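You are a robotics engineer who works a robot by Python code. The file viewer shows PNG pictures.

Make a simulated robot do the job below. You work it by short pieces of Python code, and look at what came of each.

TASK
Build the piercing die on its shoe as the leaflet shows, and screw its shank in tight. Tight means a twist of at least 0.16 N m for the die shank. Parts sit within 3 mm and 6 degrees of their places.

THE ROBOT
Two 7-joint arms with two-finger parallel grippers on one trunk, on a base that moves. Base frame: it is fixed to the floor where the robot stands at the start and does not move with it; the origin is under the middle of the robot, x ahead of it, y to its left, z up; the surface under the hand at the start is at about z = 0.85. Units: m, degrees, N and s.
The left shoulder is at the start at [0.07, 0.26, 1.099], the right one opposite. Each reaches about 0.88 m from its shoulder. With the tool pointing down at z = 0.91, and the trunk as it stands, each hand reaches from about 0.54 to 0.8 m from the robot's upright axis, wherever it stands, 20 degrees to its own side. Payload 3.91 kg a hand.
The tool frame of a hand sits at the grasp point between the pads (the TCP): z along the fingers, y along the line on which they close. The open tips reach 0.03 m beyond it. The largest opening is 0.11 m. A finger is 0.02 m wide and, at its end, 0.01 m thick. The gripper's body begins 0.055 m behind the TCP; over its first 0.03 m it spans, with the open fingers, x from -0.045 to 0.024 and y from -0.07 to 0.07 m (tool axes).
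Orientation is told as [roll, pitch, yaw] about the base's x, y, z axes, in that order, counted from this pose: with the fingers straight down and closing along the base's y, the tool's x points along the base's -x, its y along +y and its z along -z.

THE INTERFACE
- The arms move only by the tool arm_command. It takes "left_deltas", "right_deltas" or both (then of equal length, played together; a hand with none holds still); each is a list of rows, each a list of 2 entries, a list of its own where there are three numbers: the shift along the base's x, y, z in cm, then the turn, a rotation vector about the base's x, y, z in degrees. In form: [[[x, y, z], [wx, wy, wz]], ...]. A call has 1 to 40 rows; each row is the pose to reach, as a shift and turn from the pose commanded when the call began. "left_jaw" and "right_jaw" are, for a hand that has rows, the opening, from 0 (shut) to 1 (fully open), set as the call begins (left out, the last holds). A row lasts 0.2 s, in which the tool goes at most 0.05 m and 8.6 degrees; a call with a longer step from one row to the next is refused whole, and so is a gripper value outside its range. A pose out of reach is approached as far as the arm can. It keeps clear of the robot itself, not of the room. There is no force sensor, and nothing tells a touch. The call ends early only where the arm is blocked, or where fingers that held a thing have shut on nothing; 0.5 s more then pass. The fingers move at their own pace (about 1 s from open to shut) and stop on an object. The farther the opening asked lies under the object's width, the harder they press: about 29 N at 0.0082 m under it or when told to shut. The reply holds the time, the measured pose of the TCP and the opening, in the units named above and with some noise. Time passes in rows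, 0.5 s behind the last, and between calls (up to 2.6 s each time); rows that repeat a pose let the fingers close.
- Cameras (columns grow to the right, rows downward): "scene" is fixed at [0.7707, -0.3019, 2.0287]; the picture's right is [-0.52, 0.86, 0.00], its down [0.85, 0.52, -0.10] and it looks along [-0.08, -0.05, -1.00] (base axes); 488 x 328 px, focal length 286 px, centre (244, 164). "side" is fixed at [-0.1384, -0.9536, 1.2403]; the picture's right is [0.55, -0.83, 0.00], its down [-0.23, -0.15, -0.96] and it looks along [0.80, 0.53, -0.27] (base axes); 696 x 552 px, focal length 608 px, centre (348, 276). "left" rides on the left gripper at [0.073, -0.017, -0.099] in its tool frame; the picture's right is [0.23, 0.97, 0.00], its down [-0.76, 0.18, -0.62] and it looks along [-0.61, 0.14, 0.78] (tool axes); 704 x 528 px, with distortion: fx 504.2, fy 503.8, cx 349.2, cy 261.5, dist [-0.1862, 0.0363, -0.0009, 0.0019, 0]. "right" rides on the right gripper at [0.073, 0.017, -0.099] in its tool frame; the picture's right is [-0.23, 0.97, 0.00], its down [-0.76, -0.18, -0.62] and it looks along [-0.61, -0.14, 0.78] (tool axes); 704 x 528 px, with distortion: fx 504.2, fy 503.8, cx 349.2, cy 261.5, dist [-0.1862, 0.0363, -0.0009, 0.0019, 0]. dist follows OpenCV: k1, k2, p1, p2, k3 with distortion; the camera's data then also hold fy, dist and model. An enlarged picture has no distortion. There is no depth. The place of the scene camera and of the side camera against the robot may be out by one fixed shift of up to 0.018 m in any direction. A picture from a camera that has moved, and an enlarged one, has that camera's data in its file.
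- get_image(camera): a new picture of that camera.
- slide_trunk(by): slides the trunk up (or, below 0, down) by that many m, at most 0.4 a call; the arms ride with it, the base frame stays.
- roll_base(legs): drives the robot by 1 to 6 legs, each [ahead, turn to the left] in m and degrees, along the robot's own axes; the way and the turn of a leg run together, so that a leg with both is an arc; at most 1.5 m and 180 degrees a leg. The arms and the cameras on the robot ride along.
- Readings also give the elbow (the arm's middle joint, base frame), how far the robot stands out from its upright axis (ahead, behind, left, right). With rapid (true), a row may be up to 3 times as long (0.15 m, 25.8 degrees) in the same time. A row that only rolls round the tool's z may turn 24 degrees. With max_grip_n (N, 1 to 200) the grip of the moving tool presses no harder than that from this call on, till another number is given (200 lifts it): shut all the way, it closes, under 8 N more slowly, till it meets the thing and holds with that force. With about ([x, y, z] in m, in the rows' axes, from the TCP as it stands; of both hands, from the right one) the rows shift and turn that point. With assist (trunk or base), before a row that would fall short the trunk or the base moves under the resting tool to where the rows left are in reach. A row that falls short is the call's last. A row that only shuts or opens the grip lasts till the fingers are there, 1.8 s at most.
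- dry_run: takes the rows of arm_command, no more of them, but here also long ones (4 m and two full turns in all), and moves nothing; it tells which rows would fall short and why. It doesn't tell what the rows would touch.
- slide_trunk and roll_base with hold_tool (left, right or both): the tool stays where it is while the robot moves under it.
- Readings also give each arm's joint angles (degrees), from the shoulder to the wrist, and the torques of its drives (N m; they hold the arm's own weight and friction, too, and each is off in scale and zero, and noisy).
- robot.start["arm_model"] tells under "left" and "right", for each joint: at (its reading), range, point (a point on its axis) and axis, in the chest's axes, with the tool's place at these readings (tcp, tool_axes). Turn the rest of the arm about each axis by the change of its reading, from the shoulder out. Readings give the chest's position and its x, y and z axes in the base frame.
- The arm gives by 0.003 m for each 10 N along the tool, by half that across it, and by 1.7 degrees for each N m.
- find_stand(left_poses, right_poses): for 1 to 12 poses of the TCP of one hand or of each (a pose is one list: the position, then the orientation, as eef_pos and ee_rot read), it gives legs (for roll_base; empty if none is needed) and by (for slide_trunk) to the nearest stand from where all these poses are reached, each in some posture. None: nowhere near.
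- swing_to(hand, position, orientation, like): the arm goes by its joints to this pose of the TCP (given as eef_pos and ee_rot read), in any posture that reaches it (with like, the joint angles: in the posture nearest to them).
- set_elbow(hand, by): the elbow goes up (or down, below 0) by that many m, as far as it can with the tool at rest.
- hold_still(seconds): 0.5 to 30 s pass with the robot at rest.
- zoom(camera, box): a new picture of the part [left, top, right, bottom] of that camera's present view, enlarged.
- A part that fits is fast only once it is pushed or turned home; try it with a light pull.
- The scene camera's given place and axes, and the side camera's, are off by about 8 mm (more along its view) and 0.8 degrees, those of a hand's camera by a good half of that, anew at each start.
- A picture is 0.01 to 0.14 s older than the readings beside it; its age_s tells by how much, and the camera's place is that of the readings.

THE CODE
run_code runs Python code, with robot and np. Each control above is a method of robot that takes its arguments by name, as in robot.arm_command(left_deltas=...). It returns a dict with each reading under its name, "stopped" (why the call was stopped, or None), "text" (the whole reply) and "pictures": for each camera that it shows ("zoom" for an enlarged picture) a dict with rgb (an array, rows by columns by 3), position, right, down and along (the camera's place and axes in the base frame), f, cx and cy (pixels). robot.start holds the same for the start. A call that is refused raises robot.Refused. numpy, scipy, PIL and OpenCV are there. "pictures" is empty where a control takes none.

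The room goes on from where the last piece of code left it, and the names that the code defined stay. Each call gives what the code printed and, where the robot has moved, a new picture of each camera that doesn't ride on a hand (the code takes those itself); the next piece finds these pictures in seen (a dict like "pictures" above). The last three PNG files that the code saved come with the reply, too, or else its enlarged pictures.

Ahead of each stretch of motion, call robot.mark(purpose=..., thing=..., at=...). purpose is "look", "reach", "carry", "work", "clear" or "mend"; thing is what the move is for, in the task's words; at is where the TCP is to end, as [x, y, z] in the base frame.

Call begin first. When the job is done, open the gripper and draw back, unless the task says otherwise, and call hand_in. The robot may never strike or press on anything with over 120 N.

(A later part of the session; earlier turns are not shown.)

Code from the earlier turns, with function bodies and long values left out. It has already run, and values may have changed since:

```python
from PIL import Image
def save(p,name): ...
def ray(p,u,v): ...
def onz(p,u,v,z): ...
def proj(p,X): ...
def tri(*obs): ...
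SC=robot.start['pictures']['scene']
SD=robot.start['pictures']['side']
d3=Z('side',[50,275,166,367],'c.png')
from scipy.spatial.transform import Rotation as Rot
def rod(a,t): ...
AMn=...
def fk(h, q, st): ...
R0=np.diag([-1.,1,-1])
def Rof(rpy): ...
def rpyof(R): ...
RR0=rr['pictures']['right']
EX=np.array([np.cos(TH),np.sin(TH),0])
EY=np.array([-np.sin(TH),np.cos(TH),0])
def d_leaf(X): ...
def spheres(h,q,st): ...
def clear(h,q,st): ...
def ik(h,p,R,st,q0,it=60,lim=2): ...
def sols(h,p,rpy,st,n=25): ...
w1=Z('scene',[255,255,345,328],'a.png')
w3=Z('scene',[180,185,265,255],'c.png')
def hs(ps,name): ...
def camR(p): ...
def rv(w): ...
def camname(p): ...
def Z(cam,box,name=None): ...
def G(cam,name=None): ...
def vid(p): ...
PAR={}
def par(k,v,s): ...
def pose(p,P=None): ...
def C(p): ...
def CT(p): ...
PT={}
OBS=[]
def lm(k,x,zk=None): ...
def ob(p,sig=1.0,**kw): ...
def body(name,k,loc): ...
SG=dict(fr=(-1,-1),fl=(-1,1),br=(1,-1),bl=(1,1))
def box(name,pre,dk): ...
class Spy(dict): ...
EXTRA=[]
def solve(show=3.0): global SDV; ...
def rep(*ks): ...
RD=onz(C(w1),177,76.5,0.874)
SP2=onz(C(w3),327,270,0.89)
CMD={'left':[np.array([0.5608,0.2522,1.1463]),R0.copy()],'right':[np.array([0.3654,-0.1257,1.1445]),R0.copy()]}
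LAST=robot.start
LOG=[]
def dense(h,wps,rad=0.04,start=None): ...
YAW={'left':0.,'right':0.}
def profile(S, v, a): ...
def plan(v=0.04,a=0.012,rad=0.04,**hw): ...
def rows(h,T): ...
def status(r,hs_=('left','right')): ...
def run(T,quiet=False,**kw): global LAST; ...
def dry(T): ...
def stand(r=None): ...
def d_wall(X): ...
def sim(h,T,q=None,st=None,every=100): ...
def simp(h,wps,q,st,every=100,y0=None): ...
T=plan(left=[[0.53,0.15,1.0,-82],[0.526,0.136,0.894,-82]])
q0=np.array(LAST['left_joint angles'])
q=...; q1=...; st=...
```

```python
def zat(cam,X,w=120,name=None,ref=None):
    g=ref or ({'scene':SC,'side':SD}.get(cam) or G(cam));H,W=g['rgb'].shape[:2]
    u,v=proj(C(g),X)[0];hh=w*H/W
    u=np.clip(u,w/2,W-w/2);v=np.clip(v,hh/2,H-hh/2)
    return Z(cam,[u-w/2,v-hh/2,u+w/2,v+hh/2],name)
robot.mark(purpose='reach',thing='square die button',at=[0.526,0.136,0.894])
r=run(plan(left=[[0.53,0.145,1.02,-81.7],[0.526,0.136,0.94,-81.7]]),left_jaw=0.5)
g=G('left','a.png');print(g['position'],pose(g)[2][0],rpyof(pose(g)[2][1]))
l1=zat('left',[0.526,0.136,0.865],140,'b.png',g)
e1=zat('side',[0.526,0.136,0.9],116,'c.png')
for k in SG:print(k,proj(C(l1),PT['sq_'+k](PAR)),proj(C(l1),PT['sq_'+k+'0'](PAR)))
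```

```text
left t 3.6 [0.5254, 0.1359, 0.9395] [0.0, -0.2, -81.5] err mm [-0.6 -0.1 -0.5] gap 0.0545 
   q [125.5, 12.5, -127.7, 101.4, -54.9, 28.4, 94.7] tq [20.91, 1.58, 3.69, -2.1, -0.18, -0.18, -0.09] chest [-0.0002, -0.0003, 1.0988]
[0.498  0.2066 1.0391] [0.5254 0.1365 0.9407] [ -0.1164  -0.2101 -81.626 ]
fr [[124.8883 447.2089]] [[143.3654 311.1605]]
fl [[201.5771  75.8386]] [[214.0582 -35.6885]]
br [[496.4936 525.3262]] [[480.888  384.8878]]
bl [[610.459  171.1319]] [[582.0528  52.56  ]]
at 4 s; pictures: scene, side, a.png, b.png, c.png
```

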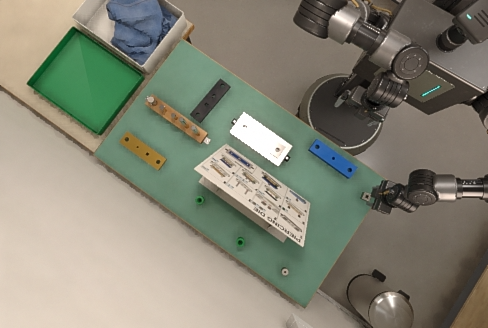

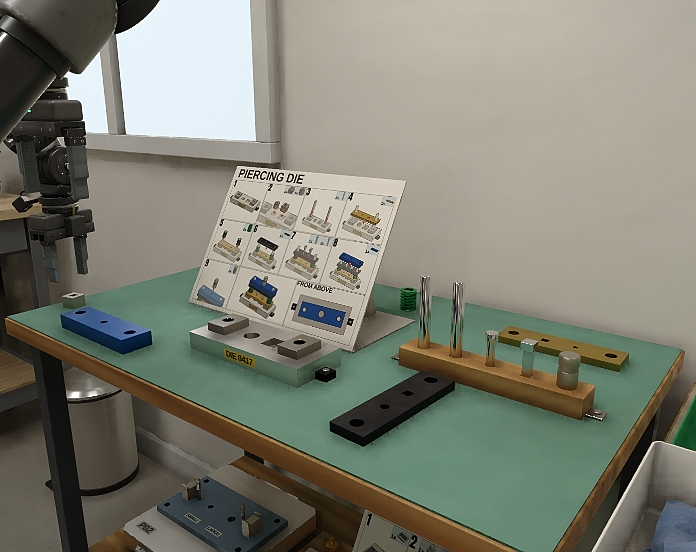

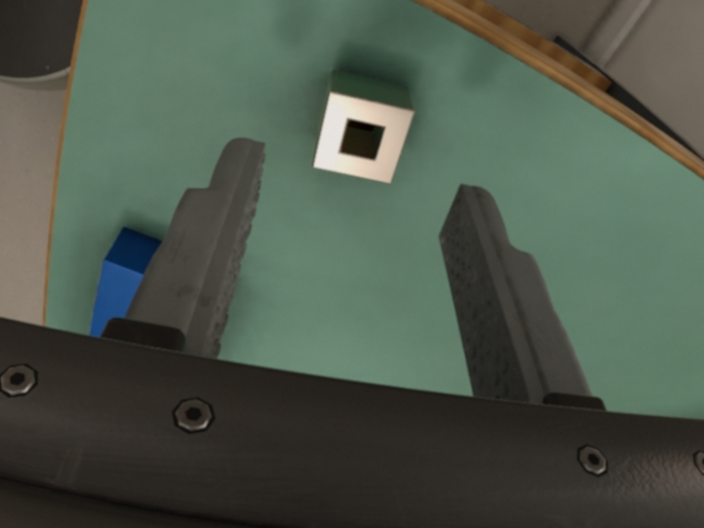

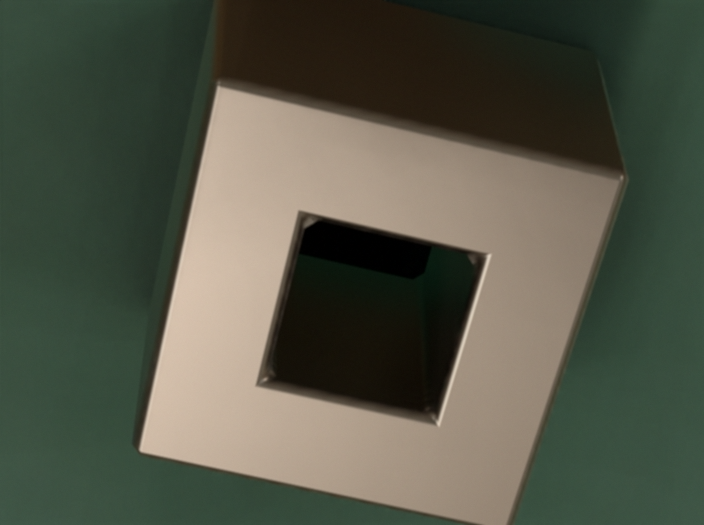

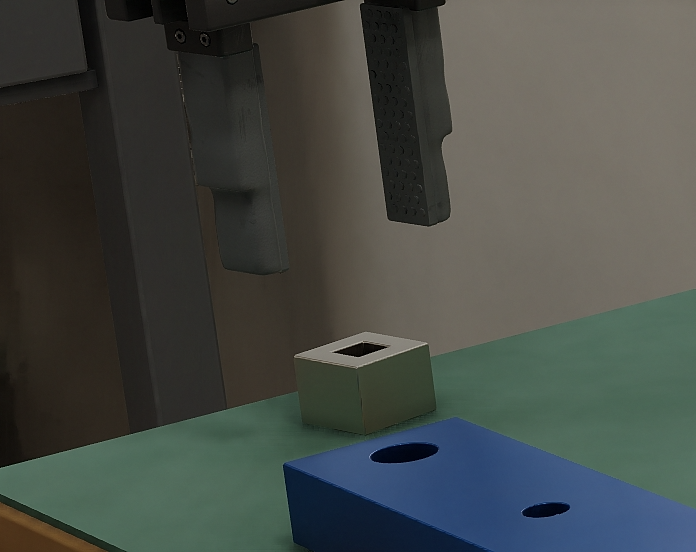

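```python
def tp(name,p,loc):
    def f(P):
        t,R=pose(p,P)[2];return t+R@np.array(loc(P))
    PT[name]=f
def tipf(a,b,gap): return lambda P:np.array([a*P['fing'][0],b*(P['fing'][1]-0.055+gap/2),P['fing'][2]])
def tie(p,r,h,sig=0.0005):
    # further evidence on the tool pose: the reading
    e=np.array(r[h+'_eef_pos']);Rr=Rof(r[h+'_ee_rot']);ob(p)
    def f(P):
        t,R=pose(p,P)[2];D=R@Rr.T;return np.r_[(t-e)/sig,np.array([D[2,1],D[0,2],D[1,0]])/0.0015]
    EXTRA.append(f)
ob(l1,2,sq_fr=(135,453),sq_fl=(217,76),sq_bl=(628,176),sq_bl0=(596,50));tie(l1,r,'left')
tp('a1',l1,tipf(1,1,0.055));tp('a2',l1,tipf(-1,1,0.055));ob(e1,1.5,a1=(387,220),a2=(428,227))
solve();rep('zt','sq','sqd','c_left','fing','shoe');print(pose(l1)[2][0],fk('left',r['left_joint angles'],[0,0,0,1.099])[0])
```

```text
rms 0.64
zt [849.5] +- [1.]
sq [527.6 135.8 142.4] +- [0.4 0.4 3.4]
sqd [14.6 14.5 23.9] +- [0.1 0.1 0.2]
c_left [-2.4 -2.2  3.2 -5.3 -0.4  0.6] +- [0.8 0.8 0.9 4.4 4.5 1.7]
fing [ 9.8 55.4 29.6] +- [0.1 0.2 0.9]
shoe [ 546.5 -346.4  -77.4] +- [0.8 0.7 1.9]
[0.5254 0.1362 0.94  ] [0.5265 0.1359 0.9414]
at 4 s; pictures: none, as the robot has not moved
```

```python
def grip(h,j,**kw):
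    t=np.r_[CMD[h][0],rpyof(CMD[h][1])];t[5]=YAW[h]
    return run({h:t[None]},**{h+'_jaw':j},**kw)
r=run(plan(left=[[0.528,0.1357,0.8932,-81.9]],a=0.008))
r=grip('left',0)
g=G('left','a.png');l2=zat('left',[0.5276,0.1358,0.869],180,'b.png',g)
e2=zat('side',[0.526,0.136,0.88],116,'c.png')
for k in SG:print(k,proj(C(l2),PT['sq_'+k](PAR)),proj(C(l2),PT['sq_'+k+'0'](PAR)))
```

```text
left t 5.0 [0.528, 0.1371, 0.8925] [-0.1, 0.0, -82.0] err mm [ 0.   1.4 -0.7] gap 0.0545 
   q [118.6, 13.1, -125.9, 100.8, -56.7, 22.2, 93.4] tq [21.24, 0.96, 3.93, -1.64, -0.19, -0.21, -0.1] chest [-0.0001, 0.0007, 1.0969]
left t 6.0 [0.5282, 0.1369, 0.8922] [-0.1, 0.0, -82.0] err mm [ 0.2  1.2 -1. ] gap 0.0299 
   q [118.5, 13.1, -125.9, 100.7, -56.7, 22.2, 93.3] tq [21.53, 1.36, 3.65, -1.83, -0.21, -0.19, -0.12] chest [-0.0003, 0.0006, 1.0969]
fr [[117.5484 420.8104]] [[142.0316 249.2722]]
fl [[187.4984  73.6481]] [[205.9711 -74.2294]]
br [[494.8793 489.0593]] [[476.4591 314.0332]]
bl [[614.4221 162.0558]] [[578.7801   7.097 ]]
at 6 s; pictures: scene, side, a.png, b.png, c.png
```

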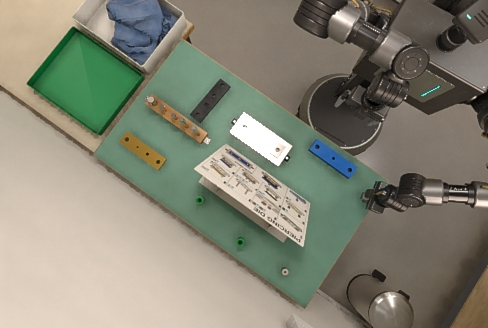

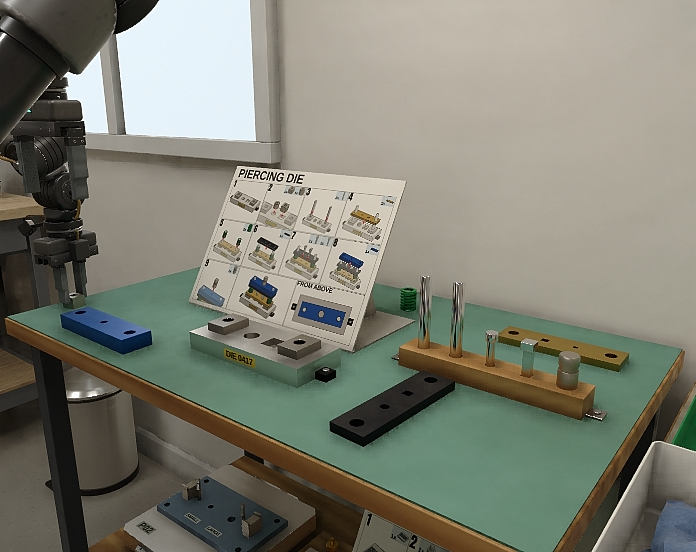

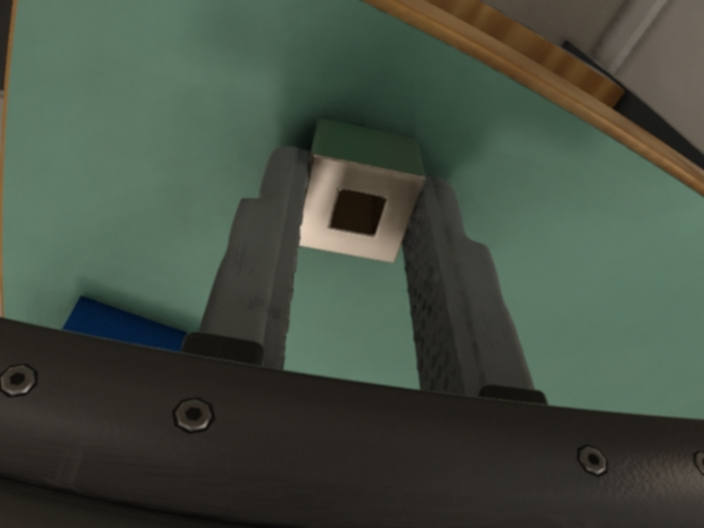

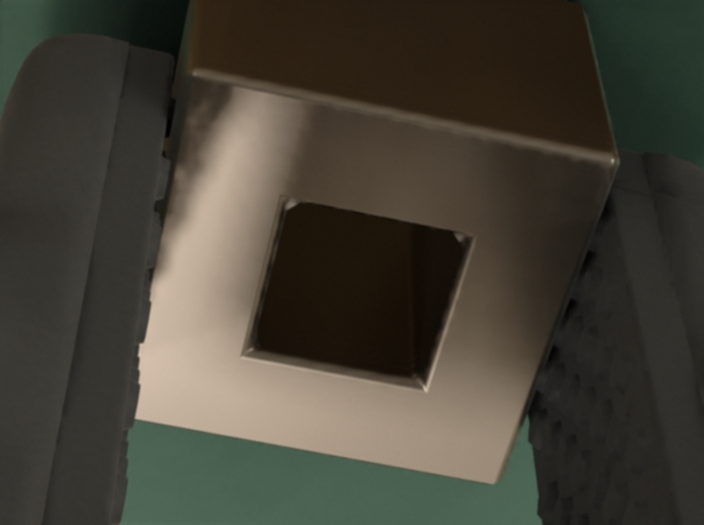

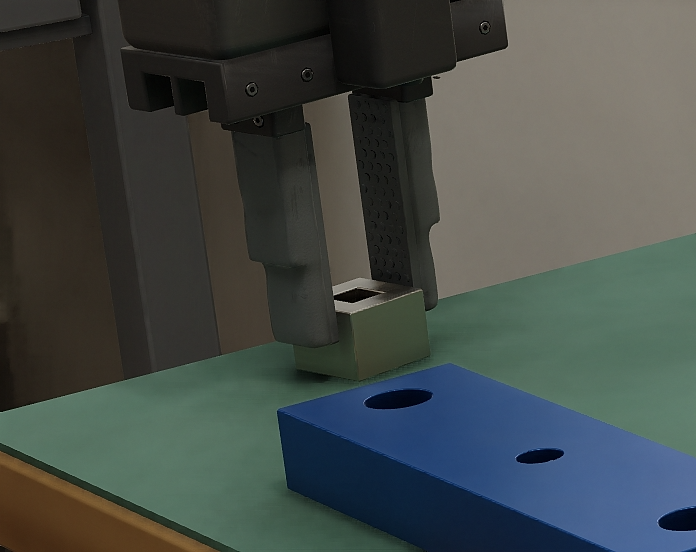

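```python
par('sq2',PAR['sq'].copy(),np.array([0.001,0.0001,0.02]));box('sq2','sq2_','sqd')
ob(l2,2,sq2_fl=(189,69),sq2_bl=(620,160),sq2_br=(498,485),sq2_bl0=(582,8));tie(l2,r,'left')
solve();rep('zt','sq2','sqd','c_left')
t,R=pose(l2)[2];print('button bottom in tool',R.T@(np.r_[PAR['sq2'][:2],PAR['zt']]-t),t,rpyof(R))
q1=np.array(r['left_joint angles'])
for st in([0.135,-0.12,-50,1.33],[0.135,-0.12,-45,1.30],[0.135,-0.14,-50,1.36]):
    print(st,'shoe, rd, back, sp2',fk('left',q1,st)[0]);q=simp('left',[[0.543,-0.371,1.0,-94],[0.543,-0.371,0.912,-94]],q1,st)
    q=simp('left',[[0.56,-0.33,1.04,-94],[0.72,-0.14,1.17,-70],[0.87,0.02,1.18,0,-10,-35],[0.92,0.01,1.0,0,-10,-35],[0.942,0.003,0.895,0,-10,-35]],q,st,4)
    q=simp('left',[[0.92,0.01,1.0,0,-10,-35],[0.87,0.02,1.18,0,-10,-35],[0.72,-0.14,1.17,0,-10,-70],[0.55,-0.31,1.04,0,-10,-94],[0.548,-0.321,0.912,0,-10,-94]],q,st)
    q=simp('left',[[0.58,-0.3,1.08,-94],[0.75,-0.25,1.19,-80],[0.9,-0.22,1.19,-65],[0.93,-0.21,1.1,-60],[0.938,-0.208,0.9,-60]],q,st)
```

```text
rms 0.64
zt [849.3] +- [1.]
sq2 [527.9 135.8 139.6] +- [0.4 0.1 4.6]
sqd [14.6 14.5 23.8] +- [0.1 0.1 0.2]
c_left [-2.6 -2.   3.2 -3.8  0.7  1.1] +- [0.7 0.8 0.9 3.8 4.1 1.7]
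button bottom in tool [-0.0007 -0.0002  0.0435] [0.528  0.1366 0.8928] [ -0.1179  -0.0047 -82.066 ]
[0.135, -0.12, -50, 1.33] shoe, rd, back, sp2 [ 0.5791 -0.4378  1.1252]
  end [  93   14 -130  105  -51   -7  133] margins [52 36 17 31 27 94 35] clear [0.057 0.269] elbow [ 0.67 -0.25  1.33] bad []
    3 [  0.556  -0.341   1.006   0.002   0.    -93.976] [ 105.   21. -127.  119.  -56.   -2.  139.] [0.095 0.255]
    7 [  0.632  -0.244   1.099   0.      0.    -83.168] [ 122.   42. -130.  130.  -62.    7.  138.] [0.081 0.209]
    11 [  0.724  -0.136   1.167   0.     -0.584 -68.627] [ 142.   63. -138.  126.  -78.   17.  126.] [0.046 0.216]
    15 [  0.832  -0.021   1.177   0.     -7.451 -43.921] [ 152.   72. -147.  104.  -83.   13.  120.] [0.034 0.112]
    19 [  0.901   0.014   1.069   0.    -10.    -35.   ] [ 143.   87. -147.   90.  -77.   -1.  107.] [0.033 0.039]
    23 [  0.936   0.005   0.923   0.    -10.    -35.   ] [ 102.   73. -146.   75.  -37.   10.  113.] [0.064 0.039]
  end [  94   70 -146   71  -31   12  115] margins [ 5 38  0 13  1 98 32] clear [0.023 0.024] elbow [0.74 0.11 1.32] bad [13, 14, 15, 16, 17, 18]
  end [  93   25 -135  119  -41  -24  130] margins [ 0 48  0  6  0 91 31] clear [0.023 0.025] elbow [ 0.71 -0.19  1.33] bad [6, 7, 8, 9, 10, 11]
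  end [  86   38 -142   46  -43   32  104] margins [35 48  0 16 15 81 34] clear [0.038 0.004] elbow [ 0.74 -0.1   1.29] bad []
[0.135, -0.12, -45, 1.3] shoe, rd, back, sp2 [ 0.6051 -0.3979  1.0952]
  end [  96    9 -128  103  -53   -2  132] margins [52 32 19 35 27 94 37] clear [0.057 0.285] elbow [ 0.66 -0.23  1.32] bad []
    3 [  0.556  -0.341   1.006   0.002   0.    -93.976] [ 108.   16. -124.  116.  -57.    4.  137.] [0.095 0.272]
    7 [  0.632  -0.244   1.099   0.      0.    -83.169] [ 123.   36. -126.  126.  -63.   13.  136.] [0.081 0.226]
    11 [  0.724  -0.136   1.167   0.     -0.583 -68.627] [ 140.   55. -133.  121.  -76.   22.  125.] [0.045 0.223]
    15 [  0.832  -0.021   1.177   0.     -7.451 -43.922] [ 154.   69. -147.  103.  -84.   16.  117.] [0.029 0.098]
    19 [  0.901   0.014   1.069   0.    -10.    -35.   ] [ 137.   75. -146.   90.  -70.    8.  112.] [0.033 0.039]
    23 [  0.936   0.005   0.923   0.    -10.    -35.   ] [ 105.   66. -145.   75.  -41.   12.  114.] [0.064 0.039]
  end [  98   64 -145   71  -36   13  115] margins [16 33  0 18  0 93 34] clear [0.027 0.024] elbow [0.73 0.12 1.3 ] bad [15, 16]
  end [  97   20 -132  118  -43  -18  131] margins [15 43  0 10  0 97 32] clear [0.028 0.025] elbow [ 0.7  -0.17  1.32] bad [8, 9]
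  end [  88   30 -143   41  -47   36  101] margins [36 43  1 20 14 74 35] clear [0.031 0.004] elbow [ 0.73 -0.1   1.26] bad []
[0.135, -0.14, -50, 1.36] shoe, rd, back, sp2 [ 0.5791 -0.4578  1.1552]
  end [  89   16 -132  105  -49  -11  132] margins [52 36 15 30 27 94 36] clear [0.057 0.261] elbow [ 0.68 -0.26  1.33] bad []
    3 [  0.556  -0.341   1.006   0.     -0.    -93.976] [ 101.   22. -130.  120.  -54.   -7.  138.] [0.095 0.246]
    7 [  0.632  -0.244   1.099   0.      0.    -83.17 ] [ 119.   44. -133.  132.  -60.    1.  137.] [0.081 0.205]
    11 [  0.724  -0.136   1.167   0.     -0.583 -68.628] [ 141.   67. -141.  127.  -77.   13.  125.] [0.046 0.214]
    15 [  0.832  -0.021   1.177   0.     -7.451 -43.923] [ 149.   81. -147.  102.  -83.    6.  114.] [0.011 0.093]
    19 [  0.901   0.014   1.069   0.    -10.    -35.   ] [ 19.  90. -25.  89. -74.  -2. 103.] [0.033 0.039]
    23 [  0.936   0.005   0.923   0.    -10.    -35.   ] [ 23.  71. -30.  62. -66. -12.  82.] [0.064 0.039]
  end [ 25  67 -32  55 -64 -12  77] margins [ 20  39   0  11   1 102  32] clear [0.011 0.024] elbow [0.7  0.12 1.23] bad [13, 14, 15]
  end [-66 146  21 130 -18 -16 117] margins [  0   1 108   5   3  98  34] clear [0.028 0.025] elbow [ 0.73 -0.13  1.46] bad [20, 21, 22, 23, 24, 25]
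  end [-66 144  -9  79  -8  36 131] margins [  0   0 102  13  19  79  37] clear [0.022 0.012] elbow [ 0.74 -0.11  1.46] bad [2, 15, 16, 17, 18, 19, 20]
at 6 s; pictures: none, as the robot has not moved
```

```python
HEAD=0.0
def resync(r,dyaw=0):
    global LAST
    LAST=r;LOG.append({k:v for k,v in r.items() if k!='pictures'})
    for h in CMD:
        e=np.array(r[h+'_ee_rot'],float);o=rpyof(CMD[h][1])
        if dyaw is None:o=e
        elif dyaw:o[2]=e[2]
        CMD[h]=[np.array(r[h+'_eef_pos'],float),Rof(o)];y=YAW[h]+(dyaw or 0);YAW[h]=o[2]+360*np.round((y-o[2])/360)
    status(r);print('base',r['robot x, y, heading'],r['stands out'],YAW)
robot.mark(purpose='carry',thing='square die button',at=[0.5446,-0.3713,0.911])
r=robot.slide_trunk(by=0.21);resync(r)
r=robot.roll_base(legs=[[0,-43],[0.19,0]]);resync(r,-43)
g=G('left','a.png');gr=G('right','b.png')
```

```text
STOPPED the held thing left the tool; the commanded pose is now the measured one clock: 8.6
left_eef_pos: [0.5296, 0.136, 1.0502]
left_ee_rot: [-0.2, 0.0, -82.0]
left_finger_gap: 0.0
left_joint angles: [119.1, 13.3, -125.4, 100.8, -57.2, 22.8, 93.3]
left_joint torques: [21.23, 1.71, 3.92, -1.95, -0.27, -0.16, -0.19]
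left_elbow: [0.4083, 0.3228, 1.4177]
right_eef_pos: [0.3689, -0.126, 1.3001]
right_ee_rot: [0.0, 0.1, 0.0]
right_finger_gap: 0.11
right_joint angles: [140.5, 21.2,
left t 8.6 [0.5296, 0.136, 1.0502] [-0.2, 0.0, -82.0] err mm [0. 0. 0.] gap 0.0 
   q [119.1, 13.3, -125.4, 100.8, -57.2, 22.8, 93.3] tq [21.23, 1.71, 3.92, -1.95, -0.27, -0.16, -0.19] chest [0.0028, 0.0005, 1.2511]
right t 8.6 [0.3689, -0.126, 1.3001] [0.0, 0.1, 0.0] err mm [0. 0. 0.] gap 0.11 
   q [140.5, 21.2, -89.5, 116.2, -84.4, 50.5, -172.2] tq [11.99, -1.11, 5.82, -6.36, 0.02, -0.07, 0.08] chest [0.0028, 0.0005, 1.2511]
base [0.0004, 0.0017, 0.1] [0.59, 0.284, 0.393, 0.426] {'left': np.float64(-81.9), 'right': np.float64(0.0)}
left t 12.6 [0.6164, -0.393, 1.0504] [-0.1, -0.1, -125.1] err mm [0. 0. 0.] gap 0.0 
   q [119.1, 13.3, -125.3, 100.9, -57.3, 22.8, 93.2] tq [21.35, 1.61, 4.03, -1.98, -0.28, -0.06, -0.17] chest [0.1398, -0.1309, 1.2505]
right t 12.6 [0.32, -0.4736, 1.302] [0.0, 0.1, -43.2] err mm [0. 0. 0.] gap 0.11 
   q [140.6, 21.2, -89.5, 116.1, -84.5, 50.5, -172.2] tq [12.12, -0.43, 5.56, -7.04, -0.04, 0.04, -0.15] chest [0.1398, -0.1309, 1.2505]
base [0.1366, -0.1268, -43.4] [0.589, 0.284, 0.394, 0.425] {'left': np.float64(-125.1), 'right': np.float64(-43.2)}
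at 13 s; pictures: scene, side, a.png, b.png
```

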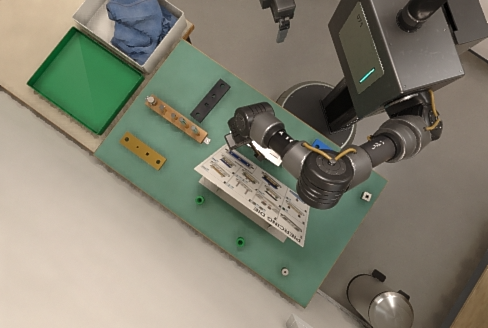

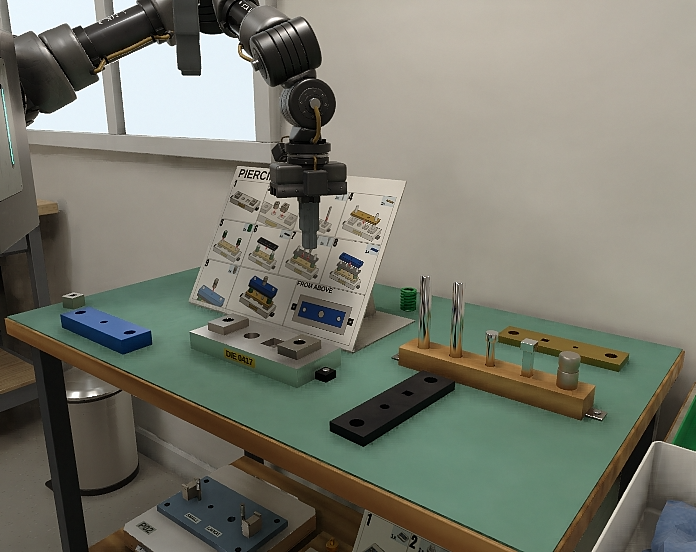

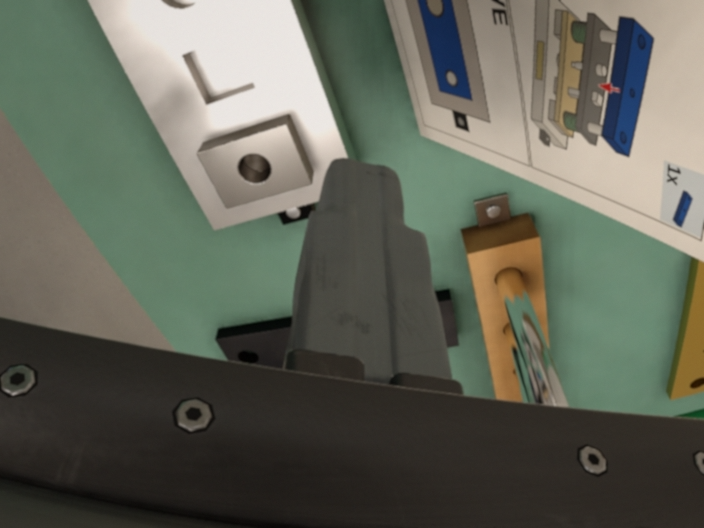

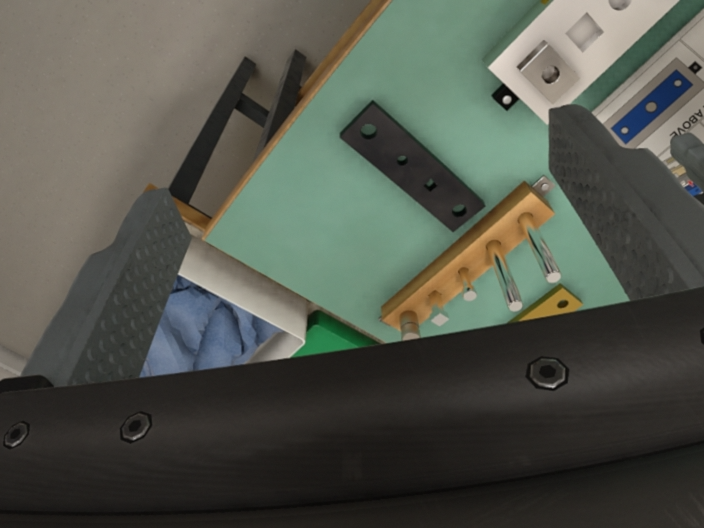

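```python
print(LOG[-2]['text'][-700:]);print(LOG[-3]['text'][-400:])
e3=Z('side',[50,275,166,367],'a.png');e4=Z('scene',[325,165,407,220],'b.png')
for k in SG:print(k,proj(C(e3),PT['sq2_'+k](PAR)),proj(C(e4),PT['sq2_'+k](PAR)))
e5=Z('side',[250,140,370,260],'c.png')
```

```text
t_joint torques: [21.23, 1.71, 3.92, -1.95, -0.27, -0.16, -0.19]
left_elbow: [0.4083, 0.3228, 1.4177]
right_eef_pos: [0.3689, -0.126, 1.3001]
right_ee_rot: [0.0, 0.1, 0.0]
right_finger_gap: 0.11
right_joint angles: [140.5, 21.2, -89.5, 116.2, -84.4, 50.5, -172.2]
right_joint torques: [11.99, -1.11, 5.82, -6.36, 0.02, -0.07, 0.08]
right_elbow: [0.2986, -0.3658, 1.5305]
trunk travel left (down, up): [-0.761, 0.179]
robot x, y, heading: [0.0004, 0.0017, 0.1]
stands out: [0.59, 0.284, 0.393, 0.426]
chest position: [0.0028, 0.0005, 1.2511]
chest axes: [[1.0, 0.0, -0.0023], [0.0, 1.0, 0.0003], [0.0023, -0.0003, 1.0]]
stopped: the held thing left the tool; the commanded pose is now the measured one
torques: [11.62, -0.78, 5.09, -6.91, -0.03, 0.03, -0.06]
right_elbow: [0.3041, -0.3709, 1.377]
left joints allow a turn about the tool's z of: [270.0, -80.0]
trunk travel left (down, up): [-0.609, 0.331]
robot x, y, heading: [0.0005, 0.0017, 0.1]
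stands out: [0.588, 0.284, 0.392, 0.426]
chest position: [-0.0003, 0.0006, 1.0969]
chest axes: [[1.0, 0.0, -0.0001], [0.0, 1.0, 0.0], [0.0001, 0.0, 1.0]]
fr [[133.8733 138.8338]] [[238.2045 160.2065]]
fl [[ 71.2826 127.2529]] [[278.5123 177.0811]]
br [[206.1066 114.4308]] [[222.9238 200.584 ]]
bl [[144.0993 103.3277]] [[263.3148 217.5281]]
at 13 s; pictures: a.png, b.png, c.png
```

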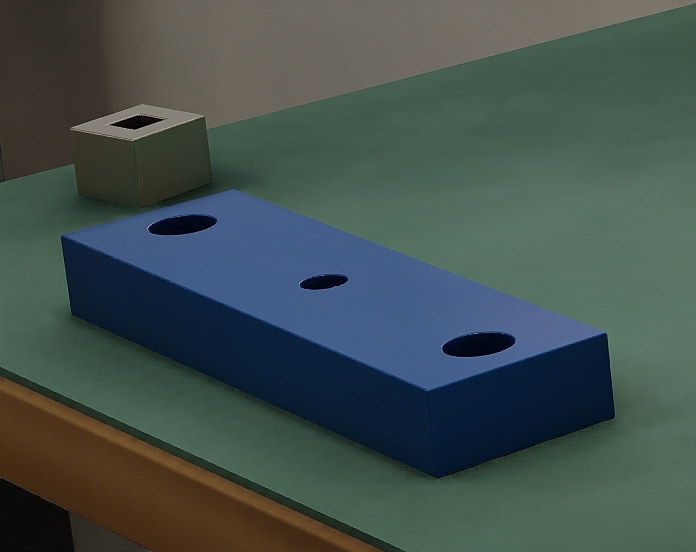

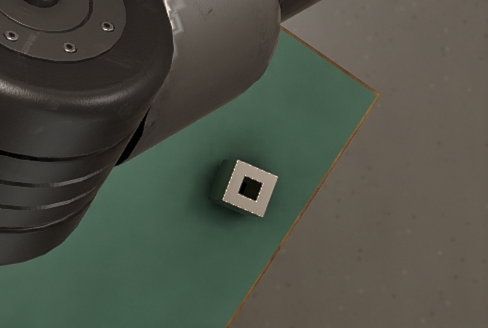

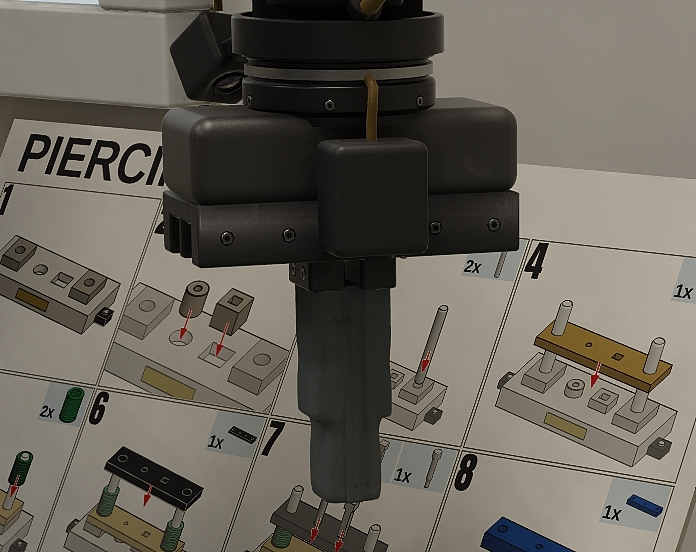

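```python
A_=Image.fromarray(d3['rgb']).crop((55,90,230,220)).resize((700,520),Image.LANCZOS);B_=Image.fromarray(e3['rgb']).crop((55,90,230,220)).resize((700,520),Image.LANCZOS)
hs([np.array(A_),np.array(B_)],'a.png')
def gam(p,g=0.6): return (255*(np.asarray(p['rgb'] if isinstance(p,dict) else p)/255.)**g).astype(np.uint8)
Image.fromarray(gam(l2,0.5)).resize((1408,1050),Image.LANCZOS).save('b.png')
Image.fromarray(gam(e2)).crop((220,180,500,400)).resize((1120,880),Image.LANCZOS).save('c.png')
q=CT(l2);print(onz(q,173,52,0.0296),onz(q,622,152,0.0296),onz(q,128,44,0.0296),onz(q,640,155,0.0296))
for x in LOG:print(x['clock'],x['left_finger_gap'],x['left_joint torques'])
```

```text
[ 0.0098 -0.0159  0.0296] [0.0094 0.0174 0.0296] [ 0.0097 -0.0191  0.0296] [0.0095 0.0188 0.0296]
3.6 0.0545 [20.91, 1.58, 3.69, -2.1, -0.18, -0.18, -0.09]
5.0 0.0545 [21.24, 0.96, 3.93, -1.64, -0.19, -0.21, -0.1]
6.0 0.0299 [21.53, 1.36, 3.65, -1.83, -0.21, -0.19, -0.12]
8.6 0.0 [21.23, 1.71, 3.92, -1.95, -0.27, -0.16, -0.19]
12.6 0.0 [21.35, 1.61, 4.03, -1.98, -0.28, -0.06, -0.17]
at 13 s; pictures: a.png, b.png, c.png
```

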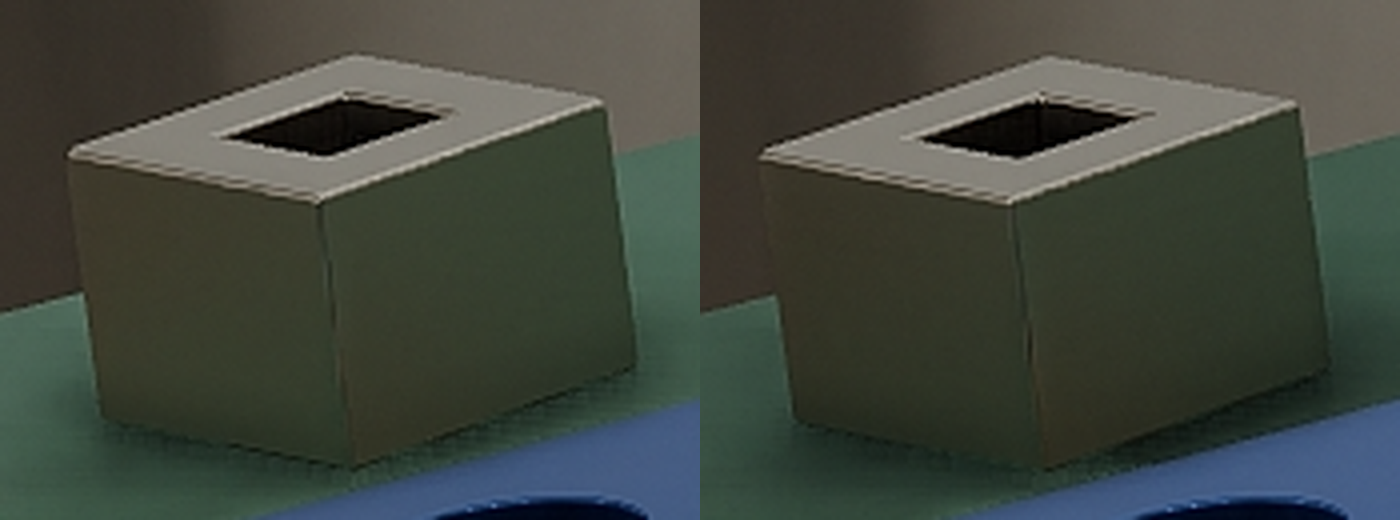

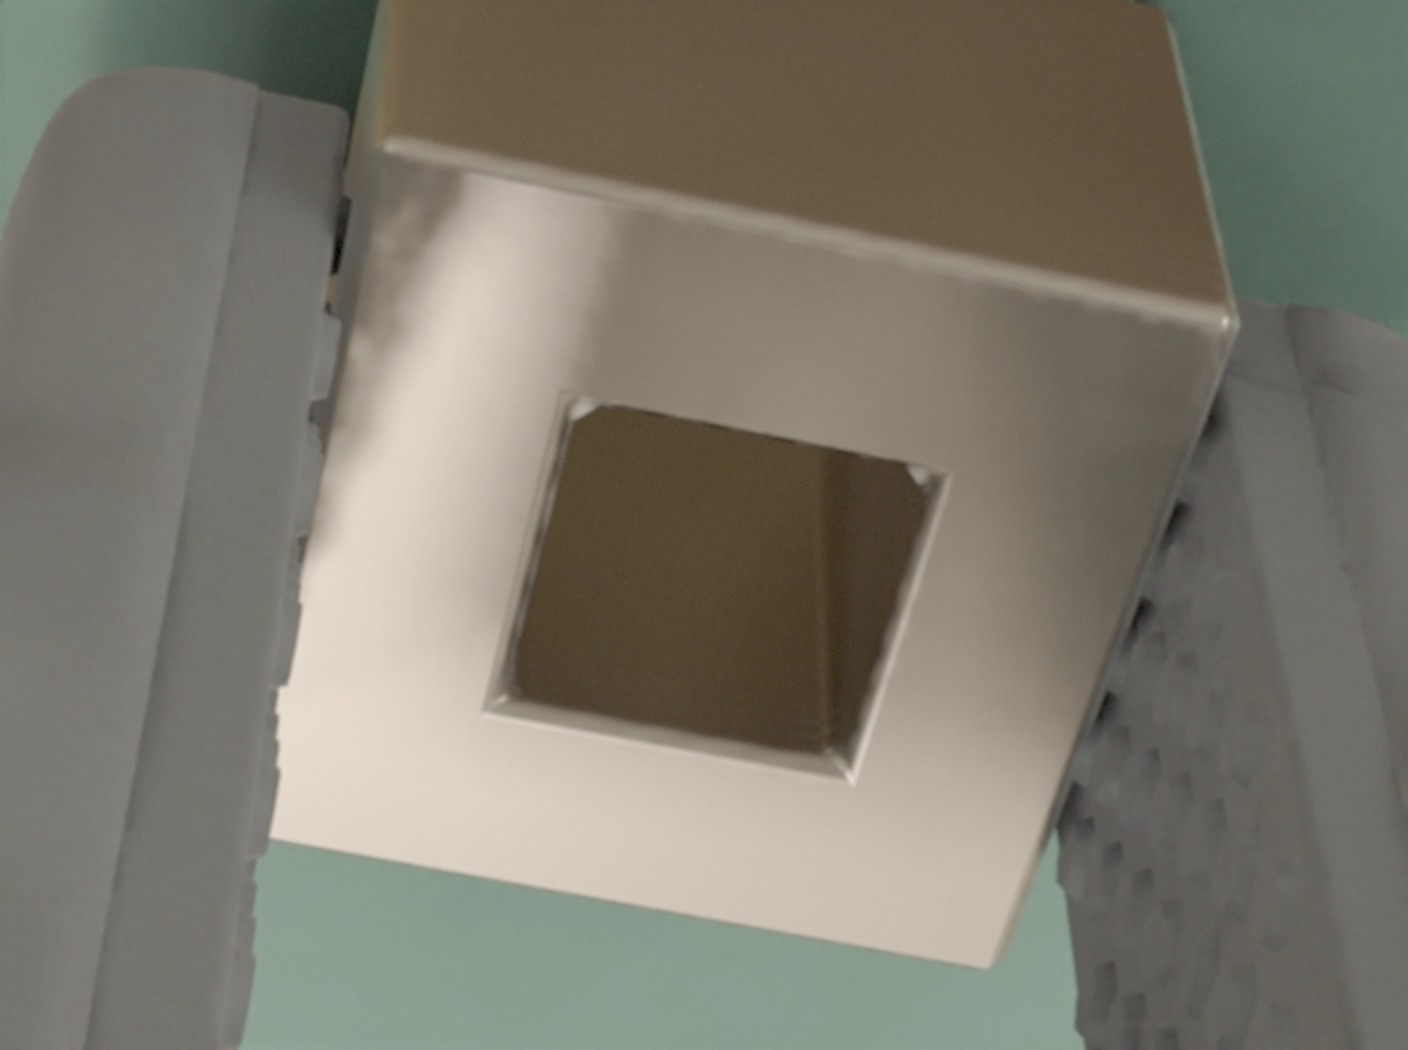

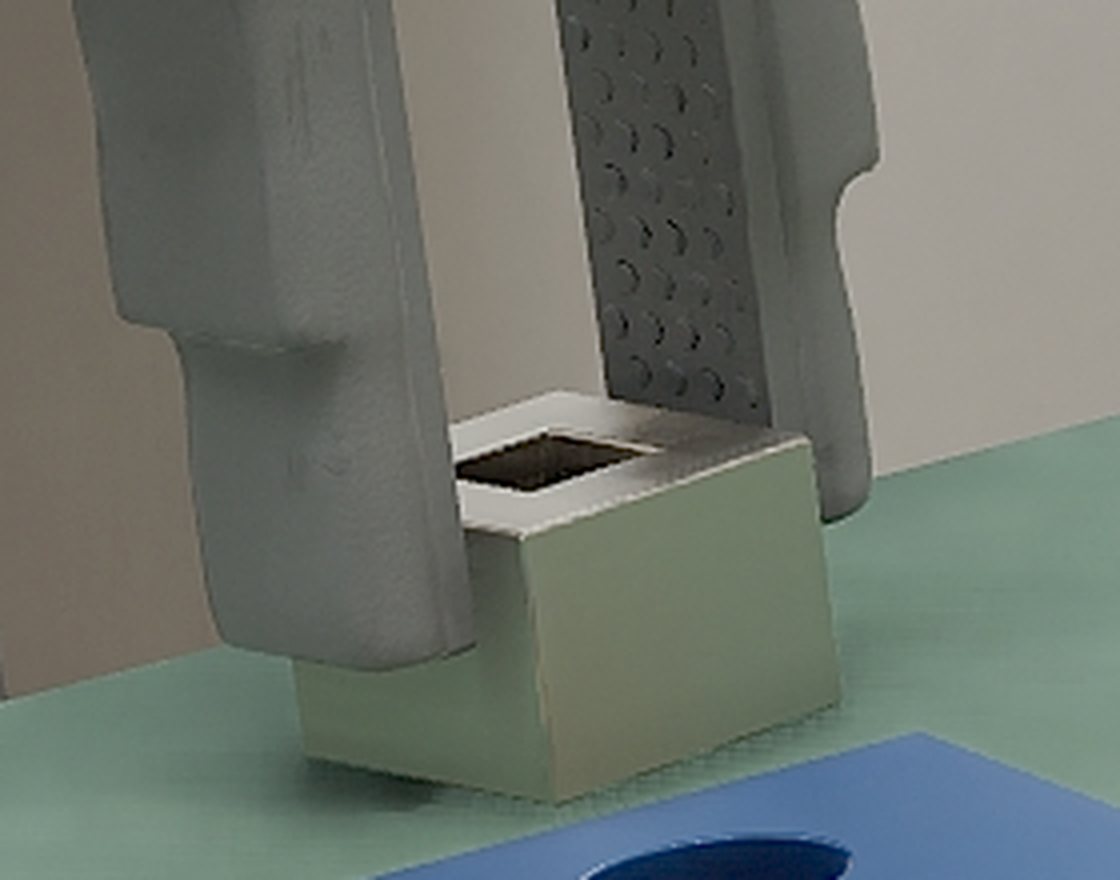

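```python
def ovl(p,keys,g=0.7,sc=1):
    im=np.ascontiguousarray(gam(p,g));q=C(p);out={}
    for k in keys:
        u,v=proj(q,PT[k](PAR))[0]
        if 0<u<im.shape[1] and 0<v<im.shape[0]:out[k]=(round(float(u),1),round(float(v),1))
    print(out);return im
SHK=['sh_'+k for k in SG]+['holeL','holeR','boltL','boltR','pkL']+['pk_'+k for k in SG]+['b'+s+k for s in'LR' for k in SG]
l3=Z('left',[130,30,390,235]);l4=Z('left',[180,100,340,220])
r1=Z('right',[475,0,655,135]);r2=Z('right',[320,95,510,237]);r3=Z('right',[370,175,600,348])
hs([ovl(l3,SHK),ovl(l4,SHK)],'a.png');hs([ovl(r1,SHK),ovl(r2,['blkL','blkR','blkpL']+['blk_'+k for k in SG],0.55)],'b.png');hs([ovl(r3,['pil1','pil2','rpunch','spunch','shank','rack_fl','rack_fr','goldL'])],'c.png')
```

```text
{'sh_fr': (255.7, 509.9), 'sh_br': (598.1, 415.8), 'holeR': (351.4, 363.9), 'boltR': (443.7, 469.1), 'pk_fr': (229.9, 202.6), 'pk_fl': (164.0, 74.3), 'pk_br': (346.8, 163.8), 'pk_bl': (287.8, 29.8), 'bRfr': (285.7, 459.0), 'bRfl': (209.8, 323.8), 'bRbr': (486.6, 402.2), 'bRbl': (425.5, 256.7)}
{'holeR': (328.8, 301.7), 'boltR': (492.6, 488.2), 'pk_fr': (113.4, 15.7), 'bRfr': (212.4, 470.3), 'bRfl': (77.9, 230.6), 'bRbr': (568.6, 369.7), 'bRbl': (460.2, 111.6)}
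{'sh_fr': (57.9, 296.6), 'sh_br': (249.2, 480.7), 'holeR': (269.9, 310.6), 'boltR': (117.3, 403.5), 'pkL': (551.8, 5.1), 'pk_fr': (332.5, 159.7), 'pk_fl': (416.9, 75.2), 'pk_br': (389.0, 223.6), 'pk_bl': (473.0, 143.0), 'bRfr': (165.1, 305.3), 'bRfl': (268.1, 201.1), 'bRbr': (271.5, 411.6), 'bRbl': (374.1, 316.0)}
{'blkL': (175.3, 144.8), 'blkR': (499.2, 429.3), 'blkpL': (295.0, 250.0), 'blk_fr': (476.5, 506.6), 'blk_fl': (71.3, 165.2), 'blk_br': (595.5, 412.7), 'blk_bl': (190.0, 41.0)}
{'pil1': (550.0, 305.8), 'pil2': (430.8, 390.7), 'rpunch': (293.1, 361.0), 'spunch': (202.5, 430.4), 'shank': (120.5, 486.3), 'rack_fl': (481.7, 54.4), 'rack_fr': (35.1, 431.6), 'goldL': (574.9, 389.3)}
at 13 s; pictures: a.png, b.png, c.png
```

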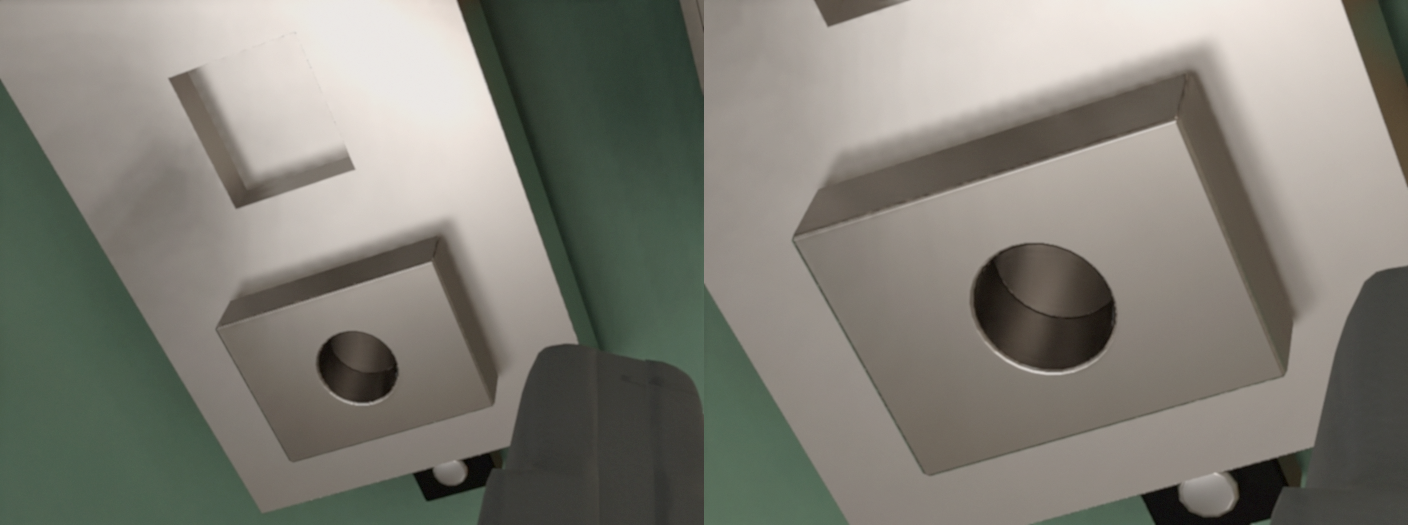

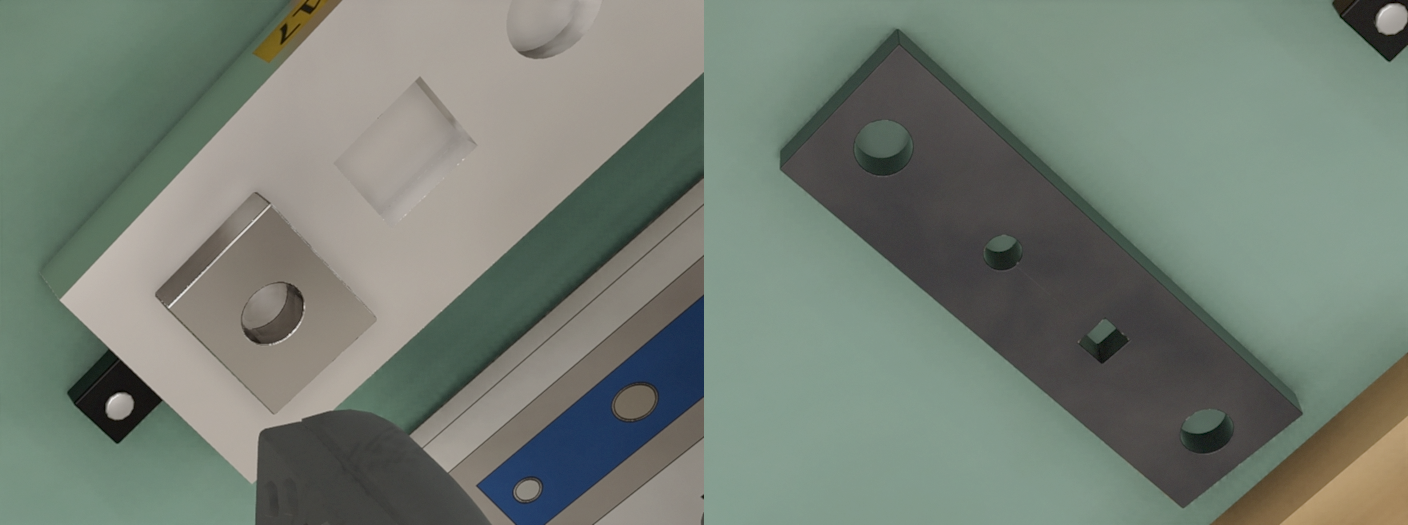

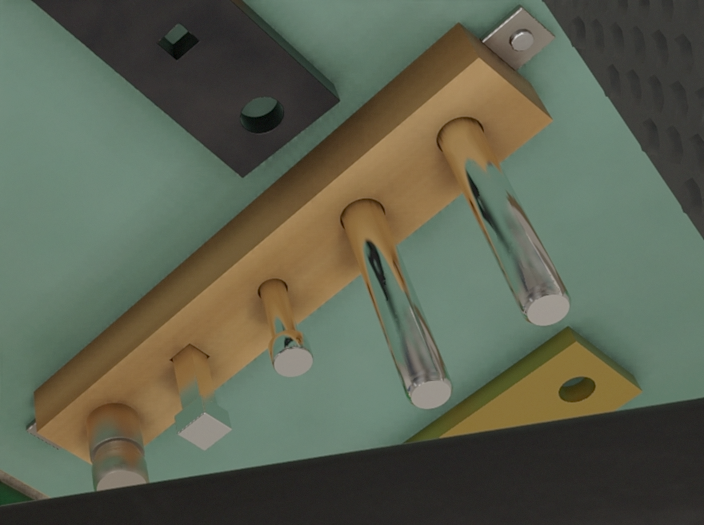

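```python
par('pkd',0.012,0.01)
for kk,(a,b) in SG.items(): body('shoe','pk0_'+kk,lambda P,a=a,b=b:(a*P['sqp'][0],-P['pk'][0]+b*P['sqp'][0],P['shd'][2]-P['pkd'][0]))
ob(l3,sh_fr=(262,513),holeR=(357.5,368),pk_fr=(236,209),pk_fl=(168,78),pk_br=(355,169),pk_bl=(295,32),pk0_fl=(188,69),pk0_fr=(247,190))
ob(l4,1.5,holeR=(340,308),bRfr=(222,476),bRfl=(88,239),bRbr=(581,376),bRbl=(472,120))
ob(r1,sh_fr=(60,300),sh_br=(251,483),holeR=(273,313),boltR=(119.5,406),pk_fr=(334,163),pk_fl=(420,76),pk_bl=(477,145),bRfr=(168,308),bRfl=(271,204),bRbr=(274,414),bRbl=(377,318))
ob(r2,blkL=(179.5,148),blkR=(502.5,431),blkpL=(299,252.5),blk_fr=(480,508),blk_fl=(76,169),blk_br=(599,413),blk_bl=(194,44),blk_bl0=(193,28),blk_fl0=(76,151))
ob(r3,pil1=(548,309),pil2=(430,394),rpunch=(293,362),spunch=(204,431),rack_fl=(479,57),rack_fr=(37,431),goldL=(577,389))
tie(l3,LAST,'left');tie(r1,LAST,'right')
OBS[:]=[o for o in OBS if o[1]!='pk0_fl']
solve();rep('zt','shoe','shd','hb','pk','sqp','pkd','bsd','c_left','c_right','blk','blkd','gold','zpil','p_pil1','p_pil2')
RD=onz(C(w1),177,76.5,0.8735);print(RD)
for wp in ([[0.68,-0.2,1.13,-100],[0.79,0.04,1.17,0,-4,-65],[0.89,0.04,1.06,0,-10,-35],[0.928,0.012,0.96,0,-10,-35]],
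           [[0.65,-0.1,1.08,-95],[0.76,0.08,1.07,0,-4,-65],[0.89,0.05,1.03,0,-10,-35],[0.928,0.012,0.96,0,-10,-35]]):
    T=plan(left=wp,rad=0.08);dry(T);sim('left',T['left'],every=3)
```

```text
rms 0.64
zt [849.2] +- [0.9]
shoe [ 547.4 -347.8  -76. ] +- [0.4 0.4 1.1]
shd [ 49.9 120.1  29.6] +- [0.1 0.1 0.2]
hb [44.3] +- [0.2]
pk [25.] +- [0.1]
sqp [15.2] +- [0.1]
pkd [11.9] +- [0.6]
bsd [27.4 19.6] +- [0.1 0.1]
c_left [-2.4 -2.   2.6 -4.1 -0.5  1.2] +- [0.5 0.7 0.8 2.7 2.7 1.3]
c_right [-3.4  2.5  2.5 -5.2  9.9 -3.9] +- [0.2 0.6 0.8 1.3 1.3 0.8]
blk [ 512.6 -612.2 1429.7] +- [0.6 0.5 1.4]
blkd [ 27.6 100.   13.3] +- [0.1 0.2 0.2]
gold [ 834.4 -738.8  -75.1] +- [0.9 0.8 3.5]
zpil [993.8] +- [1.]
p_pil1 [ 660.5 -577. ] +- [0.7 0.6]
p_pil2 [ 656.1 -632.1] +- [0.7 0.6]
[0.9502 0.0004 0.8735]
22 rows: left hand would fall short: row 12, 13, 14, 15, 16, 17, 18 (row 12: joint 3, 5 at its end (1 is at the shoulder); short by 0.014 m and 2.0 degrees; another posture of the arm reaches the last pose; with assist the robot looks for a place from which the rows are in reach)
    2 [   0.633   -0.341    1.072    0.       0.    -118.367] [ 123.   21. -125.  109.  -59.   22.   99.] [0.063 0.28 ]
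    5 [   0.667   -0.24     1.113    0.      -0.061 -105.086] [ 133.   37. -128.  120.  -65.   24.  106.] [0.058 0.239]
    8 [  0.709  -0.136   1.14    0.     -1.068 -90.724] [ 144.   52. -134.  123.  -74.   26.  105.] [0.042 0.245]
    11 [  0.756  -0.033   1.158   0.     -2.779 -75.684] [ 159.   64. -147.  118.  -83.   25.  100.] [0.019 0.184]
    14 [  0.822   0.037   1.133   0.     -5.961 -55.364] [ 152.   71. -147.  100.  -83.   16.   99.] [0.011 0.083]
    17 [  0.891   0.034   1.047   0.     -9.608 -36.961] [ 143.   76. -147.   91.  -76.    8.  107.] [0.043 0.048]
    20 [  0.925   0.014   0.967   0.    -10.    -35.   ] [ 123.   70. -146.   83.  -57.   10.  110.] [0.069 0.037]
  end [ 122   69 -146   82  -56   11  111] margins [11 37  0 21  0 89 61] clear [0.011 0.03 ] elbow [0.71 0.17 1.31] bad [11, 12, 13, 14, 15, 16]
22 rows: left hand would fall short: row 12, 13, 14, 15, 16, 17, 18, 19 (row 12: joint 3, 5 at its end (1 is at the shoulder); short by 0.014 m and 2.0 degrees; another posture of the arm reaches the last pose; with assist the robot looks for a place from which the rows are in reach)
    2 [   0.623   -0.336    1.056    0.       0.    -119.194] [ 121.   21. -125.  112.  -58.   19.  101.] [0.065 0.276]
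    5 [   0.636   -0.223    1.068    0.       0.    -107.615] [ 128.   37. -128.  129.  -62.   15.  111.] [0.064 0.228]
    8 [  0.656  -0.111   1.077   0.     -0.304 -95.266] [ 139.   56. -135.  139.  -70.   15.  113.] [0.058 0.237]
    11 [  0.706  -0.009   1.075   0.     -2.02  -79.852] [ 155.   74. -147.  133.  -84.   15.  105.] [0.032 0.228]
    14 [  0.781   0.065   1.062   0.     -5.013 -60.441] [ 169.   79. -147.  132.  -84.   16.  122.] [0.032 0.208]
    17 [  0.875   0.05    1.028   0.     -9.115 -39.426] [ 145.   81. -147.   94.  -78.    5.  104.] [0.044 0.063]
    20 [  0.925   0.015   0.966   0.    -10.    -35.   ] [ 123.   70. -146.   83.  -57.   10.  110.] [0.069 0.038]
  end [ 122   69 -146   82  -56   11  111] margins [ 1 37  0  3  0 93 47] clear [0.011 0.034] elbow [0.71 0.17 1.31] bad [11, 12, 13, 14, 15, 16]
at 13 s; pictures: scene, side
```

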